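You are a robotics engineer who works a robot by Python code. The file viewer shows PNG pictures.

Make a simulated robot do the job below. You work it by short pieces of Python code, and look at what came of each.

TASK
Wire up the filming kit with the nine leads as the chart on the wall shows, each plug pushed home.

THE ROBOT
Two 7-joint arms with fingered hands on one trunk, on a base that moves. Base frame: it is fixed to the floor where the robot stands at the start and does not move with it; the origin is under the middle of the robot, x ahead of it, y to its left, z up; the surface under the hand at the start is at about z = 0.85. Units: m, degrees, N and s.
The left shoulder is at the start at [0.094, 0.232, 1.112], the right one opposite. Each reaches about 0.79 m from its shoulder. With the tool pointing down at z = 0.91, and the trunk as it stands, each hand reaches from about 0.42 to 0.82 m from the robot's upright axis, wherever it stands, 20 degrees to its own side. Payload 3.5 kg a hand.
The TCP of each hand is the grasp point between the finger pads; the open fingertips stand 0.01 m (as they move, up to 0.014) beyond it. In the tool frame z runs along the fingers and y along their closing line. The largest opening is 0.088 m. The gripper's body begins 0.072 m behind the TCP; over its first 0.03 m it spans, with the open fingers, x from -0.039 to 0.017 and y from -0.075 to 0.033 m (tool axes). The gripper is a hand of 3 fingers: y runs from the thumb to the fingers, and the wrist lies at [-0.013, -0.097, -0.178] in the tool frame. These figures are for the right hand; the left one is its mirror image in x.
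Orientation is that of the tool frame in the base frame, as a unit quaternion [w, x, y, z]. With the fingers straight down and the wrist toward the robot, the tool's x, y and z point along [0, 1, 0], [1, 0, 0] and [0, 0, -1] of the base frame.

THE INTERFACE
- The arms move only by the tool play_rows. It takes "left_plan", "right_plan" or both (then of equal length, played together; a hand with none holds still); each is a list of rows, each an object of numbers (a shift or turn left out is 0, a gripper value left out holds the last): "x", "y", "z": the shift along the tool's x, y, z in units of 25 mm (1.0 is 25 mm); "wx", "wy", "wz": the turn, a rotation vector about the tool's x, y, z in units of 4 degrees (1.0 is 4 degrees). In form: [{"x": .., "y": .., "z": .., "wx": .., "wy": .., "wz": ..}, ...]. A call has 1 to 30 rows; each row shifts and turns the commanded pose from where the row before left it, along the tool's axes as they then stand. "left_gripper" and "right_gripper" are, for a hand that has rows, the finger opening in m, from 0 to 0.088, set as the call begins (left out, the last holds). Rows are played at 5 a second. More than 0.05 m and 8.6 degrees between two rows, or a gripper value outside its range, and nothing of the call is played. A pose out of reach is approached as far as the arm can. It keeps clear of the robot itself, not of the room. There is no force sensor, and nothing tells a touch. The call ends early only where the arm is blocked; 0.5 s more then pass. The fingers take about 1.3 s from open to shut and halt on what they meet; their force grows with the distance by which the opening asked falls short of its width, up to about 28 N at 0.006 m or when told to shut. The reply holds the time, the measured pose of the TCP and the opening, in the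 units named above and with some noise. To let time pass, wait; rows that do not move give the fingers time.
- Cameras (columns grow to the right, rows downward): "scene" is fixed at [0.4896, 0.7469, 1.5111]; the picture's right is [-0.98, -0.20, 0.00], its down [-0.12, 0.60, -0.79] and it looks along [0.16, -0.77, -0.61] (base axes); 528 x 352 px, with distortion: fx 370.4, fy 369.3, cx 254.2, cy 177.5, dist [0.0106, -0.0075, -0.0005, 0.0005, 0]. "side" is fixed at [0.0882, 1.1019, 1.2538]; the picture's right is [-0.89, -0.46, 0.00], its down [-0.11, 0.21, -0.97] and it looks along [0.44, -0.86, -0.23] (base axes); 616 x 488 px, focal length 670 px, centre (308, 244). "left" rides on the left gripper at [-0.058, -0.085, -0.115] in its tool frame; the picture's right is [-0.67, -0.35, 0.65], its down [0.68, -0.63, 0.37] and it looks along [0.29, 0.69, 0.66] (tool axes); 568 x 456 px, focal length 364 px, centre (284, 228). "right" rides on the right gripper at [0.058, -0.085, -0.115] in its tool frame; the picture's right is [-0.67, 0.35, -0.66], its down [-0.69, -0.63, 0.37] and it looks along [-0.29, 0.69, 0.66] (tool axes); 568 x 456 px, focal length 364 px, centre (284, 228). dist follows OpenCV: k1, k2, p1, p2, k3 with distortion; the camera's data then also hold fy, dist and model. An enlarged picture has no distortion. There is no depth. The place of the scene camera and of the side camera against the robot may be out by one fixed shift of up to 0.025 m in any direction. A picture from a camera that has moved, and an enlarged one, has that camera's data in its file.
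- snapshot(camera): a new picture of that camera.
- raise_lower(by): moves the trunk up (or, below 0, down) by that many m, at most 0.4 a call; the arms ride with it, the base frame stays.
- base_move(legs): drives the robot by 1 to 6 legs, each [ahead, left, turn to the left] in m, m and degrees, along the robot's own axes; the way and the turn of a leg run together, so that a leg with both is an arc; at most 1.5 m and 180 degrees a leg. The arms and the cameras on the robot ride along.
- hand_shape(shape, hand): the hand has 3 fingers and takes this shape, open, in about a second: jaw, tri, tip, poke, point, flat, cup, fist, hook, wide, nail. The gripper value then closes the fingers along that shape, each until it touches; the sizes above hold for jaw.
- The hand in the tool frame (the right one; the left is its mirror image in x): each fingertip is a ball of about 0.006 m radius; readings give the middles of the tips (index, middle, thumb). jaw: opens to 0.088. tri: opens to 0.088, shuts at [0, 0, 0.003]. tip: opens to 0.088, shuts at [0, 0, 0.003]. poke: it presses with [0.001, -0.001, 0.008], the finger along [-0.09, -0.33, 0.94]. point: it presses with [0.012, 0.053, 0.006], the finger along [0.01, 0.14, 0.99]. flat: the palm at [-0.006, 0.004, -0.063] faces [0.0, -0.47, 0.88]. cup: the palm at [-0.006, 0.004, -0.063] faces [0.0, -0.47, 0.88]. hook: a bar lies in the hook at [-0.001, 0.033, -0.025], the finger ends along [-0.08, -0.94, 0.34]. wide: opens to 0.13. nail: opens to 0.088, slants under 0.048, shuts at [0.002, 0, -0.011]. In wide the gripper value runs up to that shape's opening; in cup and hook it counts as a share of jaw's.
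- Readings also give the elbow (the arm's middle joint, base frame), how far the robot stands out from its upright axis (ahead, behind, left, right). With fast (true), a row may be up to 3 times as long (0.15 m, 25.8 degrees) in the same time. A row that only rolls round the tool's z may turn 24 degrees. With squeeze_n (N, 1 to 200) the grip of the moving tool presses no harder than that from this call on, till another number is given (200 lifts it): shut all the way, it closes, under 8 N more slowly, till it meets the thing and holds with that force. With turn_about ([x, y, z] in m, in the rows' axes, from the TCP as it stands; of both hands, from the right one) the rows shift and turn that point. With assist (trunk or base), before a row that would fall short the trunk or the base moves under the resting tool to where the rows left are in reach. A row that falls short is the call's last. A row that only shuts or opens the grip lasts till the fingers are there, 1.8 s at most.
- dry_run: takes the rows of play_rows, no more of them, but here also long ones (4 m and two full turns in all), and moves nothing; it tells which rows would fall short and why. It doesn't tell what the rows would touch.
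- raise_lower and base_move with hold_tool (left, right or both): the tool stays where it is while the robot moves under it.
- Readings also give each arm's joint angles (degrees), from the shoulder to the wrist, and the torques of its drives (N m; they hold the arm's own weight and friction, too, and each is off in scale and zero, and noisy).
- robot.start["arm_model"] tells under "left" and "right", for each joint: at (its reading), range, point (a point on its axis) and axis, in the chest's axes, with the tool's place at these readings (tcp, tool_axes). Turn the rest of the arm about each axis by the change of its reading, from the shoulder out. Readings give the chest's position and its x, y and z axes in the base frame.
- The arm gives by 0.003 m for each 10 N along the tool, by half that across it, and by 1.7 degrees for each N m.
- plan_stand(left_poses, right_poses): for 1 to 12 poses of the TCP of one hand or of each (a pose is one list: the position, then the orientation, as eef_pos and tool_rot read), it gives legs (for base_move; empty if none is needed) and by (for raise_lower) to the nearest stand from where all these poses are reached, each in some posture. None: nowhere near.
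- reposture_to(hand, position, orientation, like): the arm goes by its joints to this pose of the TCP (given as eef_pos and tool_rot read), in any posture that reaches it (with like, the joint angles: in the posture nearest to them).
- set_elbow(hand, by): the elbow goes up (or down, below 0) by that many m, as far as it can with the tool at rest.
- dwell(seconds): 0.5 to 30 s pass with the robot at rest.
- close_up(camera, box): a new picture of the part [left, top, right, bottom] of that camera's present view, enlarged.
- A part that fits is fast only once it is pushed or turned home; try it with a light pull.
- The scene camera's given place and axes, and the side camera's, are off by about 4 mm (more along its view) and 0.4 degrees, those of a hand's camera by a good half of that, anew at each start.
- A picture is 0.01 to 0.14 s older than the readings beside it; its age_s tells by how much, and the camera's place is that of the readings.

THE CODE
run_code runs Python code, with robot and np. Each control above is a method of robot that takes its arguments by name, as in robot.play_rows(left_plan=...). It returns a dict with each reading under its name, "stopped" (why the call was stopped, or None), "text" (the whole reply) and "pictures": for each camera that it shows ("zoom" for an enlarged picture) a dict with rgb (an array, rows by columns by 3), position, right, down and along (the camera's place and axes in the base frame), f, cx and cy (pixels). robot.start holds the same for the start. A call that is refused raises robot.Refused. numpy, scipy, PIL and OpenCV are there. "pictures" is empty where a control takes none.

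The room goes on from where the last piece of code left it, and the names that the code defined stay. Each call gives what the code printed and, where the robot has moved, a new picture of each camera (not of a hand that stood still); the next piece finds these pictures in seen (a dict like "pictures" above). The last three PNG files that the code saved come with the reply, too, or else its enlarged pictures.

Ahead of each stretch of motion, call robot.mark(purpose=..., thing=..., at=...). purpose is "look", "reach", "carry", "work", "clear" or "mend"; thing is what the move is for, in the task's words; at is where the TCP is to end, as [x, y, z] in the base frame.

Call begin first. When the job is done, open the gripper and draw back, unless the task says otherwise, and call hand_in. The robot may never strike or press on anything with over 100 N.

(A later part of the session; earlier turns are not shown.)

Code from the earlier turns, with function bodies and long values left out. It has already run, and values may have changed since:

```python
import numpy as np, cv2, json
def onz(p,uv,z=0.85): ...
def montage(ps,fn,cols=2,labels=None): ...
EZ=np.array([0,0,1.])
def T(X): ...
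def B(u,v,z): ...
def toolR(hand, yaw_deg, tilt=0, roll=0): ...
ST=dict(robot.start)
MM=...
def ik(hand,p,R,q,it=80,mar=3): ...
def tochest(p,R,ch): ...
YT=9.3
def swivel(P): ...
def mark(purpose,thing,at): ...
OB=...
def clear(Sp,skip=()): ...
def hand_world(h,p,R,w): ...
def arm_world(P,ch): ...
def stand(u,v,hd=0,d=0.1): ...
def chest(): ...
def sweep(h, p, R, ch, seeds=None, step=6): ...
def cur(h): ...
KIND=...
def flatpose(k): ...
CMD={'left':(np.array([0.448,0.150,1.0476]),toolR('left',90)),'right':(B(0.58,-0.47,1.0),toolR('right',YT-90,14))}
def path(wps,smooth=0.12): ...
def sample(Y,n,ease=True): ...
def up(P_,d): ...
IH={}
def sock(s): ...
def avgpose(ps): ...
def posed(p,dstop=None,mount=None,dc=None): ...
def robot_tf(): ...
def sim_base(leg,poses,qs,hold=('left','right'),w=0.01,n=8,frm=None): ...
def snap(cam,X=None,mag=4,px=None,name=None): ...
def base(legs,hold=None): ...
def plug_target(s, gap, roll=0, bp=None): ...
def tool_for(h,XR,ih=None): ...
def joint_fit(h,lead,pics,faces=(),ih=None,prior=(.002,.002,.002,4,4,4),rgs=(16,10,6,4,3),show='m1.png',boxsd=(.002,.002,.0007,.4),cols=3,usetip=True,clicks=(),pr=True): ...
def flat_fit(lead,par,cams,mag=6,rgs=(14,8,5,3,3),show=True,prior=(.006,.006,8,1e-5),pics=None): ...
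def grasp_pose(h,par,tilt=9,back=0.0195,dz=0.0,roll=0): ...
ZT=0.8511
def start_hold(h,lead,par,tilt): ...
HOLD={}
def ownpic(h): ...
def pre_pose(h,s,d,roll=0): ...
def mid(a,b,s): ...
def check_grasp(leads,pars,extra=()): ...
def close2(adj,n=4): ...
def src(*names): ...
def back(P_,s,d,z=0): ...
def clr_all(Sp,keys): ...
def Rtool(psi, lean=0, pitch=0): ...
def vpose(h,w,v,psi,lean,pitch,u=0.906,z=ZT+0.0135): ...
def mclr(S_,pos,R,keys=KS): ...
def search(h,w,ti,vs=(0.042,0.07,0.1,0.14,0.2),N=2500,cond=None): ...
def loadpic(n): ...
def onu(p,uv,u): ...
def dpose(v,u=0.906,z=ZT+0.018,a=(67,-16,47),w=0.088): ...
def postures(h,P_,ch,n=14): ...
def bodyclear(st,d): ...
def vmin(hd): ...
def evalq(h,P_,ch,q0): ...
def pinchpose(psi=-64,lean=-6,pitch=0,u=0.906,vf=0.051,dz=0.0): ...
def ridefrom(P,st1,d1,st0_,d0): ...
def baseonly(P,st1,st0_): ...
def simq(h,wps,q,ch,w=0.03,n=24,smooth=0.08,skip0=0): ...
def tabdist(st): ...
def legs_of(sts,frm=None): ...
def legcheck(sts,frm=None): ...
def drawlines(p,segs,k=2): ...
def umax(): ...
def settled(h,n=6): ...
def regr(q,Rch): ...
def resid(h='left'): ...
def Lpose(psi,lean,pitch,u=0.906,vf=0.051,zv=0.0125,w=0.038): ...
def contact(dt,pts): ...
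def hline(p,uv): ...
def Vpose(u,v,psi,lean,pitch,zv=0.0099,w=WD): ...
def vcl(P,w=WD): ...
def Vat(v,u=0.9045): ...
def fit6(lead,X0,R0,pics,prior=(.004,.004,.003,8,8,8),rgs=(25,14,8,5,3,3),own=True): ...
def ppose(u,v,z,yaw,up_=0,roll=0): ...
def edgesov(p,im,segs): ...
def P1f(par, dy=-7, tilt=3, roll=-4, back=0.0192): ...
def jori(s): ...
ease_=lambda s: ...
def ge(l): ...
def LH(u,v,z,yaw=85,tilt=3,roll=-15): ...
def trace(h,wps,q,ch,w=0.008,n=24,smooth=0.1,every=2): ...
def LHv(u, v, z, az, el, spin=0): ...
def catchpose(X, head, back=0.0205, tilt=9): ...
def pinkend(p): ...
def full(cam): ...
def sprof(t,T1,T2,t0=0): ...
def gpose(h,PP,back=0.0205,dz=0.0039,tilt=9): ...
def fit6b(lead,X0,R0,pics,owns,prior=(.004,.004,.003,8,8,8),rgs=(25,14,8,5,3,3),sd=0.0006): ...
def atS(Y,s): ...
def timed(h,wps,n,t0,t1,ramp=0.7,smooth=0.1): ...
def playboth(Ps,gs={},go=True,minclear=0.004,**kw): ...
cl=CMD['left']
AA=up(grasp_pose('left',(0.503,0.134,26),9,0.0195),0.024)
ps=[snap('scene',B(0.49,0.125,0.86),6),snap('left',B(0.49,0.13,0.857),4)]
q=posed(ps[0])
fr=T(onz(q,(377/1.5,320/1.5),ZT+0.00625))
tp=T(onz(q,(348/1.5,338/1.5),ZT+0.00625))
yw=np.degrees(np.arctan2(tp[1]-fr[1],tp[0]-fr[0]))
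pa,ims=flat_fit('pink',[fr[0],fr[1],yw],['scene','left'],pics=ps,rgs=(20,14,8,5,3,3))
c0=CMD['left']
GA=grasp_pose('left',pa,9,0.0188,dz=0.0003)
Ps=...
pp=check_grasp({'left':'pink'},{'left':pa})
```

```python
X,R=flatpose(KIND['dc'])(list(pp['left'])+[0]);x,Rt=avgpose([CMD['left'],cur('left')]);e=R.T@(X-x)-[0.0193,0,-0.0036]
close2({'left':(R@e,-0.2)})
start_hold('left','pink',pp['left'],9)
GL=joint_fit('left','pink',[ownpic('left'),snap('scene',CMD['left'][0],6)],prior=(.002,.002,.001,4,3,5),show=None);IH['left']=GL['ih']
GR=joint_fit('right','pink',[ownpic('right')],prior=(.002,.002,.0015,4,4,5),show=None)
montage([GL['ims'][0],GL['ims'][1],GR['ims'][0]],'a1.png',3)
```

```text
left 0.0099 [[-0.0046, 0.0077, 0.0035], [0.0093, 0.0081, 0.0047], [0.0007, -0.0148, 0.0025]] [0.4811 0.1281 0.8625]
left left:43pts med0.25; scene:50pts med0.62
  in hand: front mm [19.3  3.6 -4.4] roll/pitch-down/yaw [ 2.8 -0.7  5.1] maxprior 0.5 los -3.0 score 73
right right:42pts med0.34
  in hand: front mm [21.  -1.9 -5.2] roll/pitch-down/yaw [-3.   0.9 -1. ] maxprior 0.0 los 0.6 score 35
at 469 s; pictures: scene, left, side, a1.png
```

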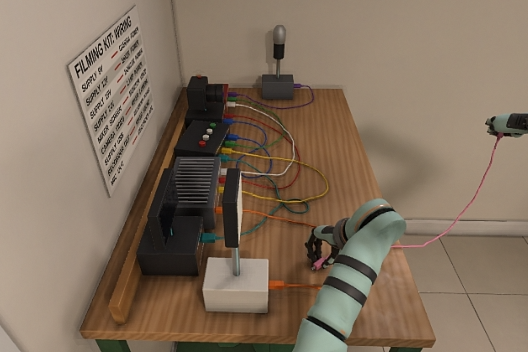

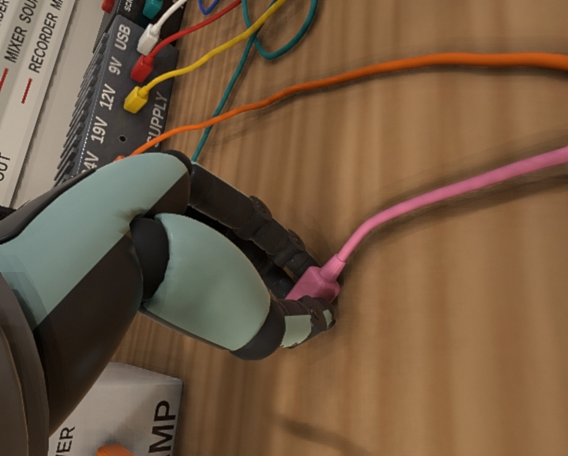

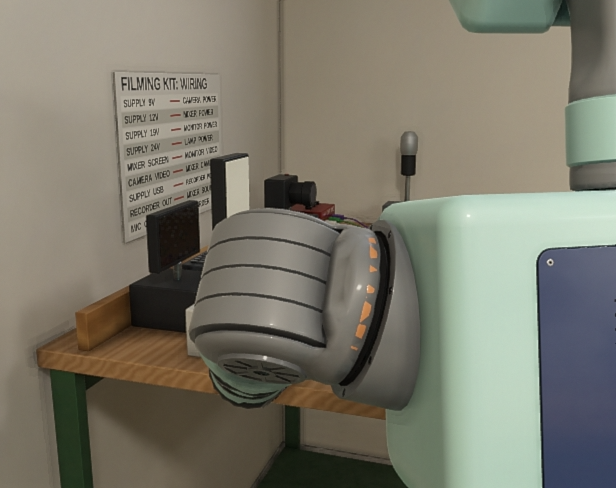

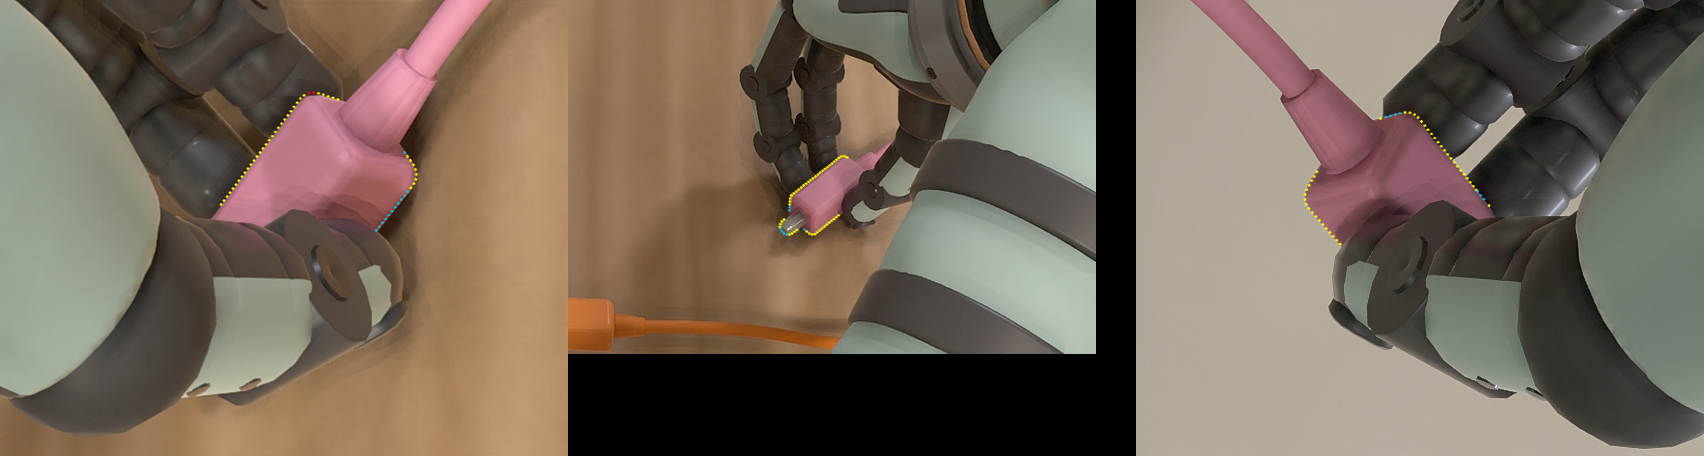

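```python
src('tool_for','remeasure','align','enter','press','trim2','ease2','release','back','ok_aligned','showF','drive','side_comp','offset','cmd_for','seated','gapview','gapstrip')
print(T(sock('su_19')),T(sock('mon_power')))
```

```text
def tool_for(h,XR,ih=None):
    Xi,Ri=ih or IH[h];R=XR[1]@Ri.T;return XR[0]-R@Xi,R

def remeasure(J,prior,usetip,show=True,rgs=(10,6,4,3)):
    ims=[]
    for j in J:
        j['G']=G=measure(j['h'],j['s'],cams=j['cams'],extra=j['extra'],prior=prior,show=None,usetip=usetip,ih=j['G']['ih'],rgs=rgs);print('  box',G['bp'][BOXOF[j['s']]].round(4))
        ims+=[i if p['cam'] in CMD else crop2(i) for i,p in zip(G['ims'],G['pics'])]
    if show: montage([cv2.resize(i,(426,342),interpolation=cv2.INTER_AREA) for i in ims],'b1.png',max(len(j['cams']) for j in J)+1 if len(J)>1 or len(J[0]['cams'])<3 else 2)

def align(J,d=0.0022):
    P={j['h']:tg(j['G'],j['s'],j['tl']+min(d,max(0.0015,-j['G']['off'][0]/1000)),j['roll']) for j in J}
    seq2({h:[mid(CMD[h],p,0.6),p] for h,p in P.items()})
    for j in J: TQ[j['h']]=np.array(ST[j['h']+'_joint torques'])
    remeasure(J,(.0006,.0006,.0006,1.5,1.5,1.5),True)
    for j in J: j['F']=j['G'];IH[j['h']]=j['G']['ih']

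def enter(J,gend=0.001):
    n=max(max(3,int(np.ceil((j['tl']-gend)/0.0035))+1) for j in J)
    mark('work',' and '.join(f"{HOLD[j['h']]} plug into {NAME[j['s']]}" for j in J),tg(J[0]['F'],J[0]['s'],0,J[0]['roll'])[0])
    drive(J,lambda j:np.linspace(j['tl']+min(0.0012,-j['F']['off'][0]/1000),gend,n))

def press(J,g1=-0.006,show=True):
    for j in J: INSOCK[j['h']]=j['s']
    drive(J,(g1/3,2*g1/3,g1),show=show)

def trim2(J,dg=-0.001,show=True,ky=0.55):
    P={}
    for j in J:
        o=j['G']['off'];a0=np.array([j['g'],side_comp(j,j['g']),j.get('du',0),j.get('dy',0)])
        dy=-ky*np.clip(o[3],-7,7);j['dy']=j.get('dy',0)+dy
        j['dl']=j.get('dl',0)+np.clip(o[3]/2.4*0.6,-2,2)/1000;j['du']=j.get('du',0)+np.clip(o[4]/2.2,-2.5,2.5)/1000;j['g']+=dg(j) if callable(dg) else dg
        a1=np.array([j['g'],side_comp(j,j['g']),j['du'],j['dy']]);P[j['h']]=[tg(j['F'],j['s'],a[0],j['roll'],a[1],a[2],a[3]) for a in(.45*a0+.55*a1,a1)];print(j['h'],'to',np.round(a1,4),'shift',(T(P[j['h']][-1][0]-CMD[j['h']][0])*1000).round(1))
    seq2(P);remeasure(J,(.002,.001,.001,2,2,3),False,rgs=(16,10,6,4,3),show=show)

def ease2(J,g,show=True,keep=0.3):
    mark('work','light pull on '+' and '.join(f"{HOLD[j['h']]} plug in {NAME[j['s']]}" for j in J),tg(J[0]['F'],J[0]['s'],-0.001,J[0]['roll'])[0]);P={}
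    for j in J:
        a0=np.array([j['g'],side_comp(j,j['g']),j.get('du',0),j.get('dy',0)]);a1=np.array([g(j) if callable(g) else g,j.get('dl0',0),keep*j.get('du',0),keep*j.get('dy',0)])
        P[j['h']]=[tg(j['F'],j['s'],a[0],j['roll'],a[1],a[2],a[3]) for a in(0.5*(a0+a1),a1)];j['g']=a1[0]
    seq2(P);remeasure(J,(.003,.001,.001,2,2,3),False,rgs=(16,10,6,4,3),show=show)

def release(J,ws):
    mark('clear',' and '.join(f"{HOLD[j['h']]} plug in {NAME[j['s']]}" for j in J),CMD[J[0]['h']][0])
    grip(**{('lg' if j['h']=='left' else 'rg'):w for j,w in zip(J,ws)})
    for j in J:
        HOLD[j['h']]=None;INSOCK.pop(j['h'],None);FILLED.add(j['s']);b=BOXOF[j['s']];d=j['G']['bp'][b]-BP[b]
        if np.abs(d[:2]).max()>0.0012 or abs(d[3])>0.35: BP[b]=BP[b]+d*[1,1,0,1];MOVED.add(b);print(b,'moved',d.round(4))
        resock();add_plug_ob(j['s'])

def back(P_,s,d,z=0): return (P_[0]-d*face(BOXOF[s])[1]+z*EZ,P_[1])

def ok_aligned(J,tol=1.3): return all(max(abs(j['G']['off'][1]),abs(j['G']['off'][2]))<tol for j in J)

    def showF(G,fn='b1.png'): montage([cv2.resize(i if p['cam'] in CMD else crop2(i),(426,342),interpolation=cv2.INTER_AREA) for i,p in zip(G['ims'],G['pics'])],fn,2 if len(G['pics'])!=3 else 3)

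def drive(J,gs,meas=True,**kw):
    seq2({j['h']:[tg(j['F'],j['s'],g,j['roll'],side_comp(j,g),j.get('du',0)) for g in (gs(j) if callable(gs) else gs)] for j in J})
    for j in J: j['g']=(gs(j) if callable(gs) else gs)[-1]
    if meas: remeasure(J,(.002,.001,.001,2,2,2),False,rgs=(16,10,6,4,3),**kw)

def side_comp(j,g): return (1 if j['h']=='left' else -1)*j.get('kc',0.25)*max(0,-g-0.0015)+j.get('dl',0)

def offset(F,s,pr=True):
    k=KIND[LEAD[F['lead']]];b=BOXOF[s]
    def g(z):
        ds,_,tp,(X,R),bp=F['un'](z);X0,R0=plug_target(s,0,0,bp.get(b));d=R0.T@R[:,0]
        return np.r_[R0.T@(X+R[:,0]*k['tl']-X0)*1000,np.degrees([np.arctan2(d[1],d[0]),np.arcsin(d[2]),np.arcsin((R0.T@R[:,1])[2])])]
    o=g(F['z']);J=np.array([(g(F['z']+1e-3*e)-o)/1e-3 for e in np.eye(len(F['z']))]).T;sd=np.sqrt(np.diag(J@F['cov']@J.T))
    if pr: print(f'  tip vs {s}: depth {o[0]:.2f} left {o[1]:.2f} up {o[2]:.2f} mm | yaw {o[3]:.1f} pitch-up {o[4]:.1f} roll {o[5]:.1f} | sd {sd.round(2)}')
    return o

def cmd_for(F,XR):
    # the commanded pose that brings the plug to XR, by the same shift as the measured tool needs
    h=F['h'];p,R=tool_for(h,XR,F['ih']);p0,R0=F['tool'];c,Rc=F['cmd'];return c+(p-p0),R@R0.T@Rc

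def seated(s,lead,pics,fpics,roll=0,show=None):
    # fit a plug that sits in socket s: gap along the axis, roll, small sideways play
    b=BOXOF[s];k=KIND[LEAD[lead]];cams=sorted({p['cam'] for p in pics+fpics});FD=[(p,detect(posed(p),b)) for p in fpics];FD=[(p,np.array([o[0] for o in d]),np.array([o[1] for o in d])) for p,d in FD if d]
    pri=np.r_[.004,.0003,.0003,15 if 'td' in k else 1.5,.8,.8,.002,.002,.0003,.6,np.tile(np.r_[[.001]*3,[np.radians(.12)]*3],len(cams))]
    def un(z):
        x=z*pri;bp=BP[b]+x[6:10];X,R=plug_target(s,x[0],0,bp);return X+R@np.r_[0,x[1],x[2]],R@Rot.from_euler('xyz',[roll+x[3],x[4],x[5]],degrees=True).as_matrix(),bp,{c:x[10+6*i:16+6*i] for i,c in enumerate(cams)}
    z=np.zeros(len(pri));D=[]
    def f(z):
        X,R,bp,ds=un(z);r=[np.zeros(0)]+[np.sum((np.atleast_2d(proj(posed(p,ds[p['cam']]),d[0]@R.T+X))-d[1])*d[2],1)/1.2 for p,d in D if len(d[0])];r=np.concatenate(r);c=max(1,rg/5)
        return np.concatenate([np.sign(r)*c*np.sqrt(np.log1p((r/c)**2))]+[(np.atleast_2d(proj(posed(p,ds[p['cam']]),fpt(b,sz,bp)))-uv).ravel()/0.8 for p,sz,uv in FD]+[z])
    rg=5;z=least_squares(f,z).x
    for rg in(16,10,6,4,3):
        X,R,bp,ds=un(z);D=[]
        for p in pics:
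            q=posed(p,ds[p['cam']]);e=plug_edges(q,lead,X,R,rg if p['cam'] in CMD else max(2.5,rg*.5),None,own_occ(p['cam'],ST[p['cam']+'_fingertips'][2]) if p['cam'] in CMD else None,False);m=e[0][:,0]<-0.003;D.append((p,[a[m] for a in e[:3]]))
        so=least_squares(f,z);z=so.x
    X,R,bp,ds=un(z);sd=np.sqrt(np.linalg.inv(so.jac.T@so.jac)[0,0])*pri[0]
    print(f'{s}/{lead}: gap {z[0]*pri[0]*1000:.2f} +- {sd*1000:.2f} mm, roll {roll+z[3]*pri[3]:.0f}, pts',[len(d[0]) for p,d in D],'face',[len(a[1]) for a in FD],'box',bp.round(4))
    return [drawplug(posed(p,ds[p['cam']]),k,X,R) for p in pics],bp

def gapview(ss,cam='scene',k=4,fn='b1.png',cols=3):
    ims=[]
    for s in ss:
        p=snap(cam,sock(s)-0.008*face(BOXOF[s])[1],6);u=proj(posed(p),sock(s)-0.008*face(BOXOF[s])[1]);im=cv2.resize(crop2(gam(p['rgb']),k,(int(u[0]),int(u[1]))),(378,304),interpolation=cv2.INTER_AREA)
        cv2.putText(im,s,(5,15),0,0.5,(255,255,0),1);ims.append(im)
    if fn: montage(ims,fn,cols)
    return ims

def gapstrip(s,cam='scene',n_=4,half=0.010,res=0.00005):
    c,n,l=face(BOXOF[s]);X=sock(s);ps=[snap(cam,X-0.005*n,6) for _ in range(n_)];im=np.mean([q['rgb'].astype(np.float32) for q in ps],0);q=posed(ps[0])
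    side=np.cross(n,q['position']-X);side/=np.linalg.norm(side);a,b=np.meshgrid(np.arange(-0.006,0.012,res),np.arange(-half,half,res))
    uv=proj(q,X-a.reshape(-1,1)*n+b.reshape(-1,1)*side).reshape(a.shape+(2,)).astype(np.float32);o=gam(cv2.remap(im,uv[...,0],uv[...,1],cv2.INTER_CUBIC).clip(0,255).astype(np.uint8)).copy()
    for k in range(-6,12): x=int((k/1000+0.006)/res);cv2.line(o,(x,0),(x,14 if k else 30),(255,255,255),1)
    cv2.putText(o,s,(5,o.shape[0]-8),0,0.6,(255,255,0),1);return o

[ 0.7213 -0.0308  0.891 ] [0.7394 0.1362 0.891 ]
at 469 s; pictures: none, as the robot has not moved
```

```python
KN=[k for k in OB if k!='table']
for rl in(-10,0,10):
    Pl=tool_for('left',plug_target('su_19',0,rl));Pr=tool_for('right',plug_target('mon_power',0,rl))
    print(rl,'left',{k:v for k,v in clr_all(hand_world('left',*Pl,0.024),KN).items() if v[0]<0.03},'\n   right',{k:v for k,v in clr_all(hand_world('right',*Pr,0.024),KN).items() if v[0]<0.03})
Pl=tool_for('left',plug_target('su_19',0,0));Pr=tool_for('right',plug_target('mon_power',0,10))
def swrange(h,P,st,d):
    ch=stand(*st,d);o=[(s,clear(arm_world(Pp,ch)),np.minimum(q-MM[h]['lo'],MM[h]['hi']-q).min(),q) for s,q,Pp in sweep(h,*P,ch,step=8)]
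    o=[a for a in o if a[2]>6 and 20<a[0]<175];return [(round(a[0]),round(a[1][0]*1000),a[1][1][:4]) for a in o[::max(1,len(o)//6)]],(round(o[0][3][3]) if o else None)
for st in((0.025,-0.12,0),(0.025,-0.05,0),(0.025,0.0,0),(0.025,0.05,0),(0.025,0.1,0),(0.025,0.15,0)):
    print(st,'\n  L',swrange('left',Pl,st,0.1),'\n  R',swrange('right',Pr,st,0.1))
```

```text
-10 left {'supply': (0.0048, 0), 'plug_su_12': (0.0042, 13), 'plug_su_24': (0.0021, 26)} 
   right {'mon': (0.0052, 0), 'lamp': (-0.0079, 18), 'plug_mon_video': (0.0061, 25)}
0 left {'supply': (0.0048, 0), 'plug_su_12': (0.0009, 13), 'plug_su_24': (0.006, 26)} 
   right {'mon': (0.0052, 0), 'lamp': (-0.0028, 18), 'plug_mon_video': (0.0036, 25)}
10 left {'supply': (0.0048, 0), 'plug_su_9': (0.0277, 5), 'plug_su_12': (-0.004, 14), 'plug_su_24': (0.0089, 25)} 
   right {'mon': (0.0052, 0), 'lamp': (0.0043, 17), 'plug_mon_video': (0.0003, 26)}
(0.025, -0.12, 0) 
  L ([(35, 36, 'pane'), (86, 17, 'pane'), (101, 17, 'pane'), (116, 21, 'pane'), (132, 27, 'tabl'), (149, 4, 'tabl'), (167, -9, 'tabl')], 62) 
  R ([], None)
(0.025, -0.05, 0) 
  L ([(24, 32, 'pane'), (77, 9, 'pane'), (92, 8, 'pane'), (108, 10, 'pane'), (124, 16, 'pane'), (142, 20, 'tabl'), (160, 4, 'tabl')], 57) 
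  R ([], None)
(0.025, 0.0, 0) 
  L ([(21, 27, 'pane'), (76, 6, 'pane'), (92, 5, 'pane'), (108, 7, 'pane'), (126, 13, 'pane'), (144, 22, 'pane'), (162, 17, 'tabl')], 51) 
  R ([(25, 84, 'scre'), (79, 83, 'scre'), (96, 83, 'scre'), (114, 80, 'tabl'), (132, 75, 'tabl'), (150, 72, 'tabl'), (168, 69, 'tabl')], 27)
(0.025, 0.05, 0) 
  L ([(25, 21, 'pane'), (84, 6, 'pane'), (101, 7, 'pane'), (118, 10, 'pane'), (136, 16, 'pane'), (155, 24, 'pane'), (173, 32, 'pane')], 40) 
  R ([(21, 84, 'scre'), (71, 83, 'scre'), (87, 83, 'scre'), (103, 76, 'tabl'), (121, 60, 'tabl'), (139, 41, 'tabl'), (157, 28, 'tabl')], 44)
(0.025, 0.1, 0) 
  L ([(82, 25, 'pane'), (90, 24, 'pane')], 11) 
  R ([(24, 84, 'scre'), (73, 83, 'scre'), (87, 83, 'scre'), (103, 74, 'tabl'), (120, 50, 'tabl'), (137, 26, 'tabl'), (155, 9, 'tabl'), (174, 2, 'tabl')], 53)
(0.025, 0.15, 0) 
  L ([], None) 
  R ([(28, 84, 'scre'), (74, 83, 'scre'), (88, 83, 'scre'), (103, 72, 'tabl'), (119, 45, 'tabl'), (136, 18, 'tabl'), (154, -2, 'tabl'), (172, -12, 'tabl')], 59)
at 469 s; pictures: none, as the robot has not moved
```

```python
IH['right']=GR['ih']
SI=(0.022,0.03,0);stn=robot_tf()
LEf=(B(0.55,-0.01,1.125),toolR('left',YT,40,0));REf=(B(0.55,-0.27,1.125),toolR('right',YT,40,0))
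LE=baseonly(LEf,SI,stn);RE=baseonly(REf,SI,stn);print(T(LE[0]),T(RE[0]))
cl,cr=CMD['left'],CMD['right'];n=17
Ps={'left':timed('left',[up(cl,0.03),(B(0.44,0.135,1.0),mid(cl,LE,0.45)[1]),LE],n,0,3.4,0.7),'right':timed('right',[RE],n,0,3.2,0.9)}
M3=(-0.10,0.38,-25);legcheck([M3,SI])
mark('carry','pink lead',LE[0])
r=playboth(Ps)
LG=legs_of([M3,SI])
o=sim_base(LG[0],{h:CMD[h] for h in CMD},{h:ST[h+'_joint angles'] for h in CMD},hold=(),w=0.01,n=6);o=sim_base(LG[1],{h:o[h][1] for h in o},{h:o[h][0] for h in o},hold=(),w=0.01,n=6,frm=M3)
```

```text
[0.4006 0.144  1.125 ] [0.1756 0.0136 1.125 ]
[-0.038 -0.366 34.9  ] [np.float64(0.06), np.float64(0.065), np.float64(0.072), np.float64(0.08), np.float64(0.084), np.float64(0.083), np.float64(0.085), np.float64(0.088), np.float64(0.092), np.float64(0.099), np.float64(0.107)]
[ 0.196 -0.318 25.   ] [np.float64(0.107), np.float64(0.09), np.float64(0.075), np.float64(0.07), np.float64(0.065), np.float64(0.059), np.float64(0.052), np.float64(0.043), np.float64(0.033), np.float64(0.022), np.float64(0.009)]
left: hand (0.0979, 'plug_lamp', 0, 0) arm (0.0875, 'table', 7, 0) joint margin (25, 6, 2) ikerr 0.0001 end [  87.   25.  -25.  104.   93. -112.    8.] sw -131 steps [7.913 0.02 ]
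right: hand (0.4558, 'panel', 6, 15) arm (0.3536, 'table', 0, 0) joint margin (21, 5, 14) ikerr 0.0002 end [ 78.  98. -43. 105. 143. -67. -56.] sw 93 steps [5.291 0.019]
between arms (0.182, 16) hands apart [0.54, 0.51, 0.46, 0.42, 0.37, 0.33, 0.29, 0.26, 0.26]
['every row is in reach']
left reading minus command mm [-1.5 -0.3 -0. ] deg 0.34 w 0.0079 force [-1.  -0.9  1.4]
right reading minus command mm [1.5 0.6 0.7] deg 0.19 w 0.0069 force [ 0.4 -3.2 -1.4]
left [88.3, 26.8, -27.2, 104.9, 93.6, -109.7, 9.1] elbow [0.597 0.415 1.067]
right [76.7, 98.4, -39.8, 105.5, 143.2, -67.2, -54.9] elbow [-0.191  0.207  1.177]
 base: left hand (0.1992, 'panel', 49) arm (0.0975, 'panel', 5) margin (41, 4) ikerr 0.0001 [  89.   26.  -27.  103.   93. -110.    8.] sw -129 end [0.3616 0.1206 1.125 ]
 base: right hand (0.454, 'panel', 6) arm (0.3507, 'table', 0) margin (20, 5) ikerr 0.0001 [ 76.  98. -40. 104. 144. -68. -56.] sw 94 end [ 0.2517 -0.115   1.125 ]
 base: left hand (0.1834, 'panel', 27) arm (0.155, 'table', 5) margin (41, 4) ikerr 0.0001 [  89.   26.  -27.  103.   93. -110.    8.] sw -129 end [ 0.55  -0.01   1.125]
 base: right hand (0.2509, 'mixerC', 24) arm (0.243, 'sidewall', 5) margin (20, 5) ikerr 0.0001 [ 76.  98. -40. 104. 144. -68. -56.] sw 94 end [ 0.55  -0.27   1.125]
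at 472 s; pictures: scene, right, left, side
```

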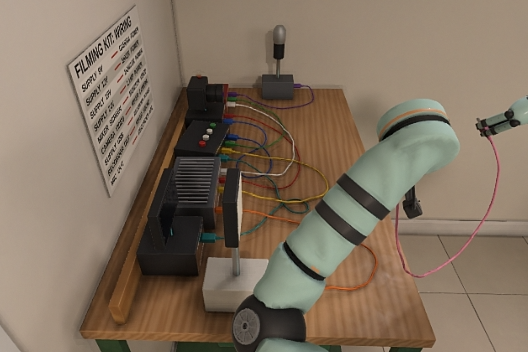

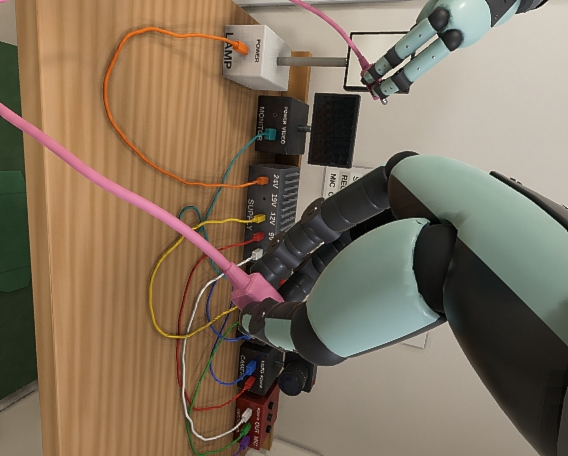

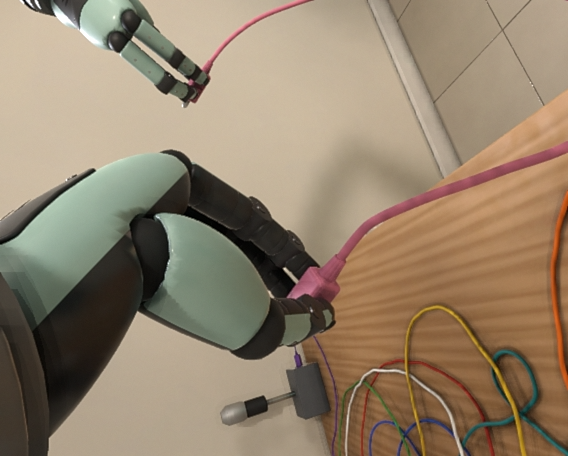

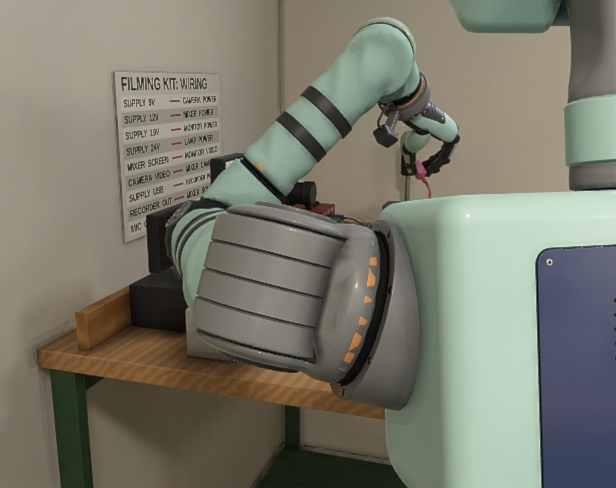

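```python
print(robot_tf(), LG)
legcheck([(-0.10,0.38,-25),(0.022,0.03,0)])
mark('carry','pink lead to SUPPLY 19V and MONITOR POWER',B(0.55,-0.01,1.125))
r=base(LG)
print(r['stopped'])
for h in('left','right'): print(h,T(cur(h)[0]).round(3),ST[h+'_width'],ST[h+'_joint angles'],T(ST[h+'_elbow']).round(3))
```

```text
(np.float64(0.17036758384275333), np.float64(0.6208282905728301), -59.900000000000006) [[-0.037526444132021976, -0.3658119105260628, 34.900000000000006], [0.1964163951293315, -0.31781310697350346, 25.0]]
[-0.038 -0.366 34.9  ] [np.float64(0.06), np.float64(0.065), np.float64(0.072), np.float64(0.08), np.float64(0.084), np.float64(0.083), np.float64(0.085), np.float64(0.088), np.float64(0.092), np.float64(0.099), np.float64(0.107)]
[ 0.196 -0.318 25.   ] [np.float64(0.107), np.float64(0.09), np.float64(0.075), np.float64(0.07), np.float64(0.065), np.float64(0.059), np.float64(0.052), np.float64(0.043), np.float64(0.033), np.float64(0.022), np.float64(0.009)]
stand [ 0.0247  0.0354 -0.3   ] stands out [0.548, 0.265, 0.328, 0.585]
None
left [ 0.552 -0.005  1.124] 0.0076 [88.4, 26.8, -27.2, 104.8, 93.6, -109.7, 9.1] [0.417 0.298 1.069]
right [ 0.549 -0.264  1.125] 0.007 [76.8, 98.4, -39.8, 105.6, 143.1, -67.2, -54.9] [ 0.201 -0.482  1.178]
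at 477 s; pictures: scene, right, left, side
```

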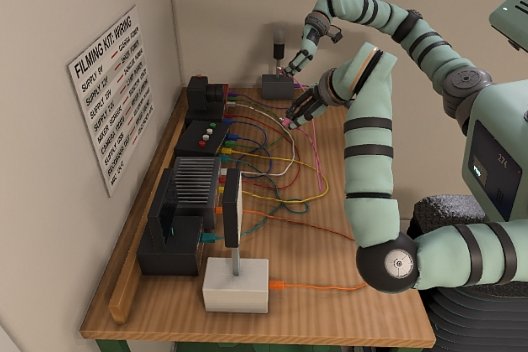

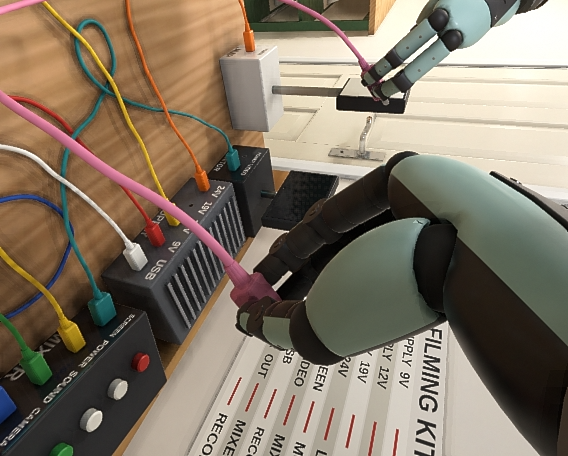

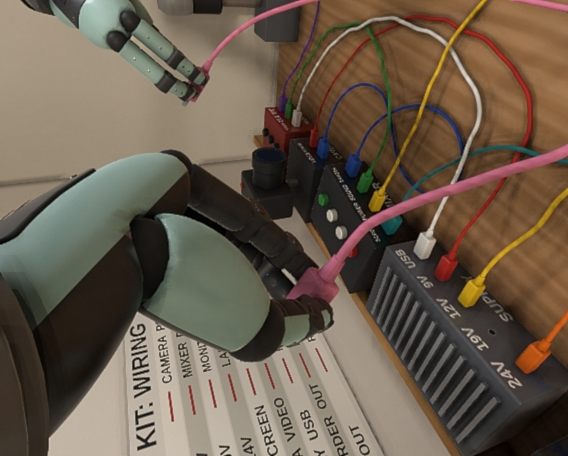

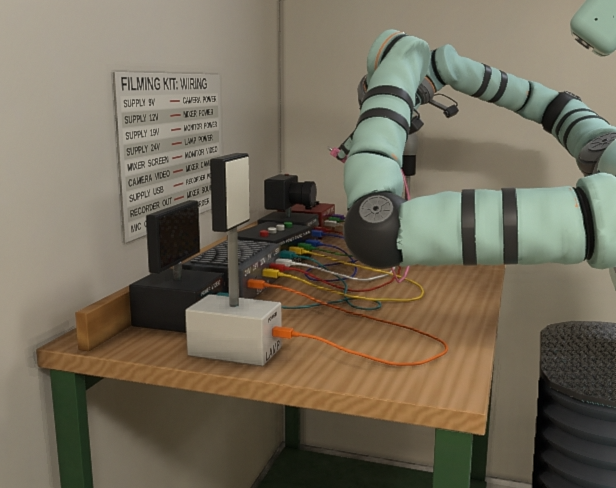

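```python
st=robot_tf();print(st)
PL=pre_pose('left','su_19',0.007,-4.5);print(T(PL[0]).round(4))
print(swrange('left',PL,st,0.1))
print(swrange('left',PL,st,0.0))
print(swrange('left',PL,st,0.05))
print(swrange('left',PL,st,0.15))
PRr=pre_pose('right','mon_power',0.007,9);print(T(PRr[0]).round(4))
for d in(0,0.05,0.1,0.15):print(d,swrange('right',PRr,st,d))
print('--- lowering')
ch=stand(*st,0.1)
P0=(CMD['left'][0]-0.1*EZ,CMD['left'][1])
q=trace('left',[P0,back(PL,'su_19',0.05,0.03),PL],ST['left_joint angles'],ch)
P0r=(CMD['right'][0]-0.1*EZ,CMD['right'][1])
q=trace('right',[P0r,back(PRr,'mon_power',0.07,0.06),PRr],ST['right_joint angles'],ch)
```

```text
(np.float64(0.024740590537728046), np.float64(0.03536669591359195), -0.3000000000000007)
[ 0.6854 -0.0331  0.8959]
([(22, 17, 'pane'), (71, 0, 'pane'), (85, -2, 'pane'), (101, -1, 'pane'), (118, 4, 'pane'), (135, 13, 'pane'), (153, 4, 'tabl'), (172, -5, 'tabl')], 57)
([(26, 27, 'pane'), (84, 24, 'pane'), (101, 24, 'pane'), (118, 25, 'pane'), (136, 26, 'pane'), (153, 27, 'pane'), (171, 29, 'pane')], 21)
([(24, 21, 'pane'), (72, 10, 'pane'), (87, 9, 'pane'), (104, 9, 'pane'), (121, 12, 'pane'), (139, 16, 'pane'), (157, 22, 'pane')], 47)
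([(20, 16, 'pane'), (69, -5, 'pane'), (83, -8, 'pane'), (99, -5, 'pane'), (115, 4, 'pane'), (132, -12, 'tabl'), (150, -32, 'tabl'), (168, -42, 'tabl')], 61)
[0.7018 0.1363 0.8961]
0 ([], None)
0.05 ([(26, 96, 'scre'), (84, 93, 'supp'), (100, 92, 'supp'), (117, 90, 'supp'), (135, 89, 'supp'), (153, 82, 'tabl'), (172, 77, 'tabl')], 33)
0.1 ([(23, 96, 'scre'), (73, 91, 'supp'), (88, 84, 'tabl'), (104, 72, 'tabl'), (121, 50, 'tabl'), (139, 29, 'tabl'), (158, 15, 'tabl')], 48)
0.15 ([(21, 60, 'tabl'), (70, 40, 'tabl'), (85, 29, 'tabl'), (101, 18, 'tabl'), (118, 8, 'tabl'), (136, -10, 'tabl'), (154, -26, 'tabl'), (173, -32, 'tabl')], 54)
--- lowering
0 [ 0.552 -0.005  1.024] [ 101.   31.  -27.  112.  101. -117.   21.] 0.0 (0.1614, 'panel') (0.0522, 'table') elbow [0.47 0.3  0.97] -119
2 [ 0.556 -0.006  1.019] [ 101.   30.  -27.  110.  101. -116.   20.] 0.0 (0.1538, 'panel') (0.0472, 'table') elbow [0.47 0.29 0.96] -120
4 [ 0.566 -0.01   1.007] [  99.   29.  -26.  107.  101. -115.   18.] 0.0 (0.1372, 'panel') (0.0373, 'table') elbow [0.47 0.29 0.95] -123
6 [ 0.576 -0.013  0.995] [  98.   27.  -25.  103.  102. -114.   15.] 0.0 (0.1183, 'panel') (0.0283, 'table') elbow [0.47 0.29 0.94] -126
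8 [ 0.586 -0.017  0.984] [  97.   26.  -25.   99.  103. -112.   13.] 0.0 (0.1002, 'panel') (0.0207, 'table') elbow [0.47 0.28 0.93] -128
10 [ 0.596 -0.021  0.972] [  96.   25.  -24.   95.  104. -111.   10.] 0.0 (0.0834, 'panel') (0.0144, 'table') elbow [0.47 0.28 0.93] -131
12 [ 0.607 -0.024  0.96 ] [  95.   23.  -23.   90.  105. -111.    7.] 0.0 (0.0684, 'panel') (0.0097, 'table') elbow [0.47 0.27 0.92] -133
14 [ 0.617 -0.028  0.948] [  95.   22.  -23.   85.  106. -110.    4.] 0.0 (0.0559, 'panel') (0.0064, 'table') elbow [0.47 0.26 0.92] -135
16 [ 0.627 -0.032  0.936] [  95.   20.  -22.   79.  107. -109.    2.] 0.0 (0.0474, 'panel') (0.0048, 'table') elbow [0.47 0.26 0.92] -137
18 [ 0.639 -0.034  0.924] [  96.   19.  -21.   73.  108. -109.   -2.] 0.0 (0.041, 'plug_su_12') (0.0049, 'table') elbow [0.47 0.25 0.92] -139
20 [ 0.658 -0.034  0.912] [  96.   18.  -20.   67.  106. -108.   -7.] 0.0 (0.0222, 'plug_su_12') (0.0066, 'table') elbow [0.47 0.24 0.92] -140
22 [ 0.677 -0.033  0.901] [  97.   16.  -19.   60.  105. -106.  -13.] 0.0 (0.0106, 'plug_su_12') (0.0109, 'table') elbow [0.47 0.23 0.92] -142
24 [ 0.685 -0.033  0.896] [  98.   16.  -19.   56.  104. -105.  -16.] 0.0 (0.0073, 'plug_su_12') (0.014, 'table') elbow [0.47 0.23 0.93] -143
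0 [ 0.549 -0.264  1.025] [ 79. 113. -32. 112. 153. -64. -58.] 0.0 (0.1765, 'plug_mx_cam') (0.123, 'table') elbow [ 0.2  -0.48  1.08] 94
2 [ 0.553 -0.243  1.021] [ 80. 108. -30. 113. 148. -67. -50.] 0.0 (0.1739, 'plug_mx_sound') (0.1191, 'table') elbow [ 0.22 -0.48  1.07] 97
4 [ 0.562 -0.2    1.014] [ 86.  96. -31. 113. 139. -72. -35.] 0.0 (0.1628, 'plug_su_usb') (0.1111, 'table') elbow [ 0.27 -0.47  1.05] 102
6 [ 0.572 -0.155  1.006] [ 92.  87. -36. 113. 134. -75. -25.] 0.0 (0.1462, 'plug_su_usb') (0.0999, 'table') elbow [ 0.32 -0.46  1.03] 104
8 [ 0.581 -0.11   0.998] [ 97.  78. -40. 110. 130. -76. -18.] 0.0 (0.133, 'plug_su_9') (0.0928, 'table') elbow [ 0.36 -0.43  1.03] 103
10 [ 0.59  -0.064  0.99 ] [101.  70. -44. 107. 126. -76. -13.] 0.0 (0.1206, 'plug_su_12') (0.089, 'table') elbow [ 0.39 -0.4   1.02] 102
12 [ 0.6   -0.019  0.983] [104.  62. -48. 102. 124. -76. -10.] 0.0 (0.1071, 'plug_su_24') (0.0872, 'table') elbow [ 0.42 -0.37  1.02] 101
14 [0.609 0.026 0.975] [106.  54. -50.  95. 123. -75.  -8.] 0.0 (0.0949, 'plug_su_24') (0.0849, 'table') elbow [ 0.44 -0.33  1.02] 100
16 [0.618 0.071 0.967] [108.  46. -52.  88. 122. -75.  -8.] 0.0 (0.08, 'panel') (0.0831, 'table') elbow [ 0.46 -0.29  1.02] 100
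18 [0.628 0.116 0.959] [110.  37. -54.  78. 122. -74. -10.] 0.0 (0.0396, 'panel') (0.0818, 'table') elbow [ 0.47 -0.24  1.01] 100
20 [0.652 0.136 0.939] [110.  31. -54.  67. 123. -74. -16.] 0.0 (0.0279, 'lamp') (0.078, 'table') elbow [ 0.47 -0.21  1.  ] 102
22 [0.686 0.136 0.91 ] [109.  26. -53.  55. 124. -75. -25.] 0.0 (0.0151, 'lamp') (0.0714, 'table') elbow [ 0.47 -0.19  0.99] 106
24 [0.702 0.136 0.896] [109.  23. -52.  48. 125. -76. -31.] 0.0 (0.0034, 'plug_mon_video') (0.0696, 'table') elbow [ 0.47 -0.17  0.98] 107
at 477 s; pictures: none, as the robot has not moved
```

```python
PLp=tool_for('left',plug_target('su_19',-0.007,-4.5));PRp=tool_for('right',plug_target('mon_power',-0.007,9))
for d in(0.04,0.05,0.06,0.07,0.08):
    print(d,'L',swrange('left',PLp,st,d));print('    R',swrange('right',PRp,st,d))
for d in (0.06,0.07):
    ch=stand(*st,d);P0=(CMD['left'][0]-d*EZ,CMD['left'][1]);print(d)
    q=trace('left',[P0,back(PL,'su_19',0.05,0.03),PL,PLp],ST['left_joint angles'],ch,every=3)
print(chest(),stand(*st,0))
```

```text
0.04 L ([(25, 21, 'pane'), (91, 16, 'pane'), (108, 17, 'pane'), (125, 18, 'pane'), (143, 20, 'pane'), (161, 22, 'pane')], 20)
    R ([], None)
0.05 L ([(24, 18, 'pane'), (81, 9, 'pane'), (98, 9, 'pane'), (115, 11, 'pane'), (133, 13, 'pane'), (151, 17, 'pane'), (169, 21, 'pane')], 28)
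    R ([], None)
0.06 L ([(24, 16, 'pane'), (80, 4, 'pane'), (97, 4, 'pane'), (114, 6, 'pane'), (132, 9, 'pane'), (150, 14, 'pane'), (168, 20, 'pane')], 33)
    R ([], None)
0.07 L ([(23, 14, 'pane'), (80, 1, 'pane'), (96, 1, 'pane'), (113, 2, 'pane'), (131, 7, 'pane'), (149, 13, 'pane'), (168, 20, 'pane')], 37)
    R ([], None)
0.08 L ([(23, 12, 'pane'), (79, -2, 'pane'), (96, -2, 'pane'), (113, 0, 'pane'), (130, 5, 'pane'), (148, 12, 'pane'), (167, 20, 'pane')], 40)
    R ([(25, 75, 'scre'), (84, 75, 'scre'), (101, 75, 'scre'), (118, 74, 'scre'), (136, 74, 'scre'), (154, 74, 'scre'), (171, 74, 'scre')], 21)
0.06
0 [ 0.552 -0.005  1.064] [  96.   29.  -27.  109.   97. -114.   16.] 0.0 (0.1638, 'panel') (0.092, 'table') elbow [0.45 0.3  1.01] -123
3 [ 0.562 -0.008  1.047] [  94.   28.  -27.  106.   98. -112.   14.] 0.0 (0.148, 'panel') (0.0787, 'table') elbow [0.45 0.29 0.99] -126
6 [ 0.579 -0.014  1.02 ] [  91.   25.  -26.  100.   98. -110.    9.] 0.0 (0.1172, 'panel') (0.0603, 'table') elbow [0.45 0.29 0.97] -130
9 [ 0.595 -0.02   0.992] [  89.   23.  -25.   93.   99. -107.    4.] 0.0 (0.0858, 'panel') (0.0458, 'table') elbow [0.45 0.28 0.96] -134
12 [ 0.612 -0.026  0.965] [  88.   20.  -24.   84.  101. -106.   -1.] 0.0 (0.0615, 'panel') (0.0359, 'table') elbow [0.44 0.27 0.95] -137
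15 [ 0.629 -0.032  0.937] [  88.   18.  -23.   74.  103. -104.   -7.] 0.0 (0.0465, 'panel') (0.0316, 'table') elbow [0.44 0.26 0.95] -140
18 [ 0.654 -0.034  0.915] [  89.   15.  -21.   63.  102. -102.  -16.] 0.0 (0.0256, 'plug_su_12') (0.0252, 'panel') elbow [0.44 0.24 0.95] -143
21 [ 0.687 -0.033  0.898] [ 93.  12. -19.  48. 100. -99. -27.] 0.0 (0.0082, 'plug_su_12') (0.017, 'panel') elbow [0.44 0.22 0.97] -145
24 [ 0.709 -0.032  0.896] [ 99.  10. -18.  33.  99. -96. -37.] 0.0 (-0.0026, 'supply') (0.013, 'panel') elbow [0.44 0.2  1.  ] -146
0.07
0 [ 0.552 -0.005  1.054] [  97.   29.  -27.  110.   98. -115.   18.] 0.0 (0.1625, 'panel') (0.082, 'table') elbow [0.46 0.3  1.  ] -122
3 [ 0.562 -0.008  1.039] [  95.   28.  -27.  107.   98. -113.   15.] 0.0 (0.1465, 'panel') (0.0693, 'table') elbow [0.46 0.29 0.98] -125
6 [ 0.579 -0.014  1.013] [  93.   26.  -26.  101.   99. -111.   10.] 0.0 (0.116, 'panel') (0.0517, 'table') elbow [0.45 0.29 0.97] -129
9 [ 0.595 -0.02   0.988] [  91.   23.  -25.   94.  100. -108.    6.] 0.0 (0.0856, 'panel') (0.0379, 'table') elbow [0.45 0.28 0.95] -133
12 [ 0.612 -0.026  0.962] [  89.   21.  -24.   85.  102. -107.    1.] 0.0 (0.0615, 'panel') (0.0286, 'table') elbow [0.45 0.27 0.94] -136
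15 [ 0.629 -0.032  0.937] [  89.   18.  -22.   75.  104. -106.   -5.] 0.0 (0.0465, 'panel') (0.0244, 'table') elbow [0.45 0.26 0.94] -139
18 [ 0.654 -0.034  0.915] [  91.   16.  -21.   64.  103. -104.  -13.] 0.0 (0.0256, 'plug_su_12') (0.0242, 'panel') elbow [0.45 0.24 0.94] -142
21 [ 0.687 -0.033  0.898] [  94.   13.  -19.   50.  101. -100.  -24.] 0.0 (0.0082, 'plug_su_12') (0.0163, 'panel') elbow [0.45 0.22 0.96] -144
24 [ 0.709 -0.032  0.896] [100.  11. -18.  36. 100. -98. -33.] 0.0 (-0.0026, 'supply') (0.0113, 'panel') elbow [0.45 0.21 0.99] -145
(array([0.0527, 0.0425, 1.0963]), array([[ 0.9665, -0.1555,  0.2042],
       [ 0.1524,  0.9878,  0.031 ],
       [-0.2065,  0.0012,  0.9784]])) (array([0.0538, 0.0445, 1.0944]), array([[ 0.9661, -0.1564,  0.2054],
       [ 0.153 ,  0.9877,  0.0325],
       [-0.2079,  0.    ,  0.9781]]))
at 477 s; pictures: none, as the robot has not moved
```

```python
def trace2(h,wps,q,ch,w=0.008,n=24,smooth=0.1,every=3):
    S_=sample(path(wps,smooth)[0],n);q=np.array(q,float)
    for i,P in enumerate(S_):
        q,e,P7=ik(h,*tochest(*P,ch),q,mar=1);A=arm_world(P7,ch)
        if i%every==0 or i==n: print(i,T(P[0]).round(3),q.round(0),clear(hand_world(h,*P,w),('table',))[:2],'arm',clear(A,('table',))[:2],clear(A,tuple(k for k in OB if k!='table'))[:2],'elbow',T(ch[1]@P7[3]+ch[0]).round(2),round(swivel(P7)))
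    return q
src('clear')
for d in (0.09,0.1):
    ch=stand(*st,d);P0=(CMD['left'][0]-d*EZ,CMD['left'][1]);print(d)
    q=trace2('left',[P0,back(PL,'su_19',0.02,0.035),PL,PLp],ST['left_joint angles'],ch,every=2)
    print('    R',swrange('right',PRp,st,d))
```

```text
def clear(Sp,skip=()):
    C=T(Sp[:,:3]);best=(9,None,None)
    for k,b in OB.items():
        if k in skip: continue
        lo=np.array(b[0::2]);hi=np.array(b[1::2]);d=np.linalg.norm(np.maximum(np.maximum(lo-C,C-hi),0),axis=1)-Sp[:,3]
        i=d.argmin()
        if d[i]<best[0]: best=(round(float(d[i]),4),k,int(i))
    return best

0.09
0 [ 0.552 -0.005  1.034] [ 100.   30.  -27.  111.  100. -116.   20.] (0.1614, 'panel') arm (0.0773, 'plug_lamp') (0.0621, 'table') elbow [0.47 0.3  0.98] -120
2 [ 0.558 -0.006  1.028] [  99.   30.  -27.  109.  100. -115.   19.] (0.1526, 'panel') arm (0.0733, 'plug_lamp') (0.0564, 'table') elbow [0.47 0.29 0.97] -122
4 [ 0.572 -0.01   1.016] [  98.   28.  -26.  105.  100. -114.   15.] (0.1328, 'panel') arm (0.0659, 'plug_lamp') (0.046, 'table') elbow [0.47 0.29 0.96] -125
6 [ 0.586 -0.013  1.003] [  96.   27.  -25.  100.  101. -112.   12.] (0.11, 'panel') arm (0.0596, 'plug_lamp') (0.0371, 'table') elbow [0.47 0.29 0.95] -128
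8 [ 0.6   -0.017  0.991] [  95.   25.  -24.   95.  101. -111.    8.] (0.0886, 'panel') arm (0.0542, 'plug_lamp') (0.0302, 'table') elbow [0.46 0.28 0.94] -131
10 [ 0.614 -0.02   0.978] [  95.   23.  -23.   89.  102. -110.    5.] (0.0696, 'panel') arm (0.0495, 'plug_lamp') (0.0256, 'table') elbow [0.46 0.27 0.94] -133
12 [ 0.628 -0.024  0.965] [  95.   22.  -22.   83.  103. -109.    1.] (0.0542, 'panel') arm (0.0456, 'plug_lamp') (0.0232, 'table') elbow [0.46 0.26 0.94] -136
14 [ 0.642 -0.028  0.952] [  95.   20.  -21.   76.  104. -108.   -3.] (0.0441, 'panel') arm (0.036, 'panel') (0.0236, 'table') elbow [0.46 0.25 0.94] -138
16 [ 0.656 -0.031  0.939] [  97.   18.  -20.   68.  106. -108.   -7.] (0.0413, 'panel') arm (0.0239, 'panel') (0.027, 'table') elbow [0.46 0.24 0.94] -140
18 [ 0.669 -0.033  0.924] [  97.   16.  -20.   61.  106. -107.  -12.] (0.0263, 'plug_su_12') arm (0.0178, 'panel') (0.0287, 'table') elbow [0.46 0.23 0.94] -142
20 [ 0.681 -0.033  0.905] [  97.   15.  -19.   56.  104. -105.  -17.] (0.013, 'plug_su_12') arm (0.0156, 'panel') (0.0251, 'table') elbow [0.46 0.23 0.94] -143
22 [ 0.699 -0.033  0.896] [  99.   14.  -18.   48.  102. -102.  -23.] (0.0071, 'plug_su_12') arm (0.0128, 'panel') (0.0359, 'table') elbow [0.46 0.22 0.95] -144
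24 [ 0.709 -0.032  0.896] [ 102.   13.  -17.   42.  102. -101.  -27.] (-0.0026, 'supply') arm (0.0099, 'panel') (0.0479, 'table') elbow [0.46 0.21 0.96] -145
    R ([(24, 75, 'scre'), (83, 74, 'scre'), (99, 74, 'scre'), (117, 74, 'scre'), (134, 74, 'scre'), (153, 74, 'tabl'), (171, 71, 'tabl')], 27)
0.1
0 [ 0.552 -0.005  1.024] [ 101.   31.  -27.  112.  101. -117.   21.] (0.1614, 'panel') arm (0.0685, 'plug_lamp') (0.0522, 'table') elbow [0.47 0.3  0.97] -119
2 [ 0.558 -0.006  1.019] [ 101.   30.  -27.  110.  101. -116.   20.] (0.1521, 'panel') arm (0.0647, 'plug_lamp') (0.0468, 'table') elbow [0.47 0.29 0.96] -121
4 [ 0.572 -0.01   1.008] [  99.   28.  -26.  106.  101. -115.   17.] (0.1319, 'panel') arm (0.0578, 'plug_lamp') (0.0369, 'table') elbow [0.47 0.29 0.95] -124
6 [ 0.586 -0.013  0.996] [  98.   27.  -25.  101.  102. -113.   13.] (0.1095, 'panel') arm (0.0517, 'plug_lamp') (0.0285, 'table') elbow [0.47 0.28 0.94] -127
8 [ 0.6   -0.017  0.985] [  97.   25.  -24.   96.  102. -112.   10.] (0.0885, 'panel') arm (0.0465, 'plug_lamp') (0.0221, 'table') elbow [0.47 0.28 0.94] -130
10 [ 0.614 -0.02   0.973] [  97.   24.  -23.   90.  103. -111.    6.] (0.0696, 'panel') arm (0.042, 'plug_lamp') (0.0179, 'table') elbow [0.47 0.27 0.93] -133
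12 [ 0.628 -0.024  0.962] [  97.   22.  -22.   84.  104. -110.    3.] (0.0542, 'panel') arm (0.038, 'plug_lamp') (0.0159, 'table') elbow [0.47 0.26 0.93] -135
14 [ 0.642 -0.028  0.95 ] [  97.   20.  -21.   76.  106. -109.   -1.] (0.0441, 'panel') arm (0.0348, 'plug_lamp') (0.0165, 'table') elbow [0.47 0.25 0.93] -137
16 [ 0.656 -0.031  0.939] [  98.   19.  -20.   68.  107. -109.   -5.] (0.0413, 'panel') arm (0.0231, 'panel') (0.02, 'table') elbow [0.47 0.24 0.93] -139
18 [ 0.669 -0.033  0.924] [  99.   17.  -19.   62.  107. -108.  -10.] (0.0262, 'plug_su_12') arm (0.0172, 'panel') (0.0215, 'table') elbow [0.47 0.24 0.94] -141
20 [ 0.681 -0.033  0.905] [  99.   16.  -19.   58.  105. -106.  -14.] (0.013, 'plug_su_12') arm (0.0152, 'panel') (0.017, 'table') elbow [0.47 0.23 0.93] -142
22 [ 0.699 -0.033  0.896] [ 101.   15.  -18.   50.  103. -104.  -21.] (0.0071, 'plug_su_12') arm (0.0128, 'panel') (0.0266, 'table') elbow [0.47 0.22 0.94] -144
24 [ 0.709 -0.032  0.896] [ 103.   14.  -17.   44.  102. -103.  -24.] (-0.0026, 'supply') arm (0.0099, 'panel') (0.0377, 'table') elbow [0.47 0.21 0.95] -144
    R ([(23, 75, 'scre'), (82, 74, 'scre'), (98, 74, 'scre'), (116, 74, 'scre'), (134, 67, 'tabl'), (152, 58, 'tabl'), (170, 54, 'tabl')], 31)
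at 477 s; pictures: none, as the robot has not moved
```

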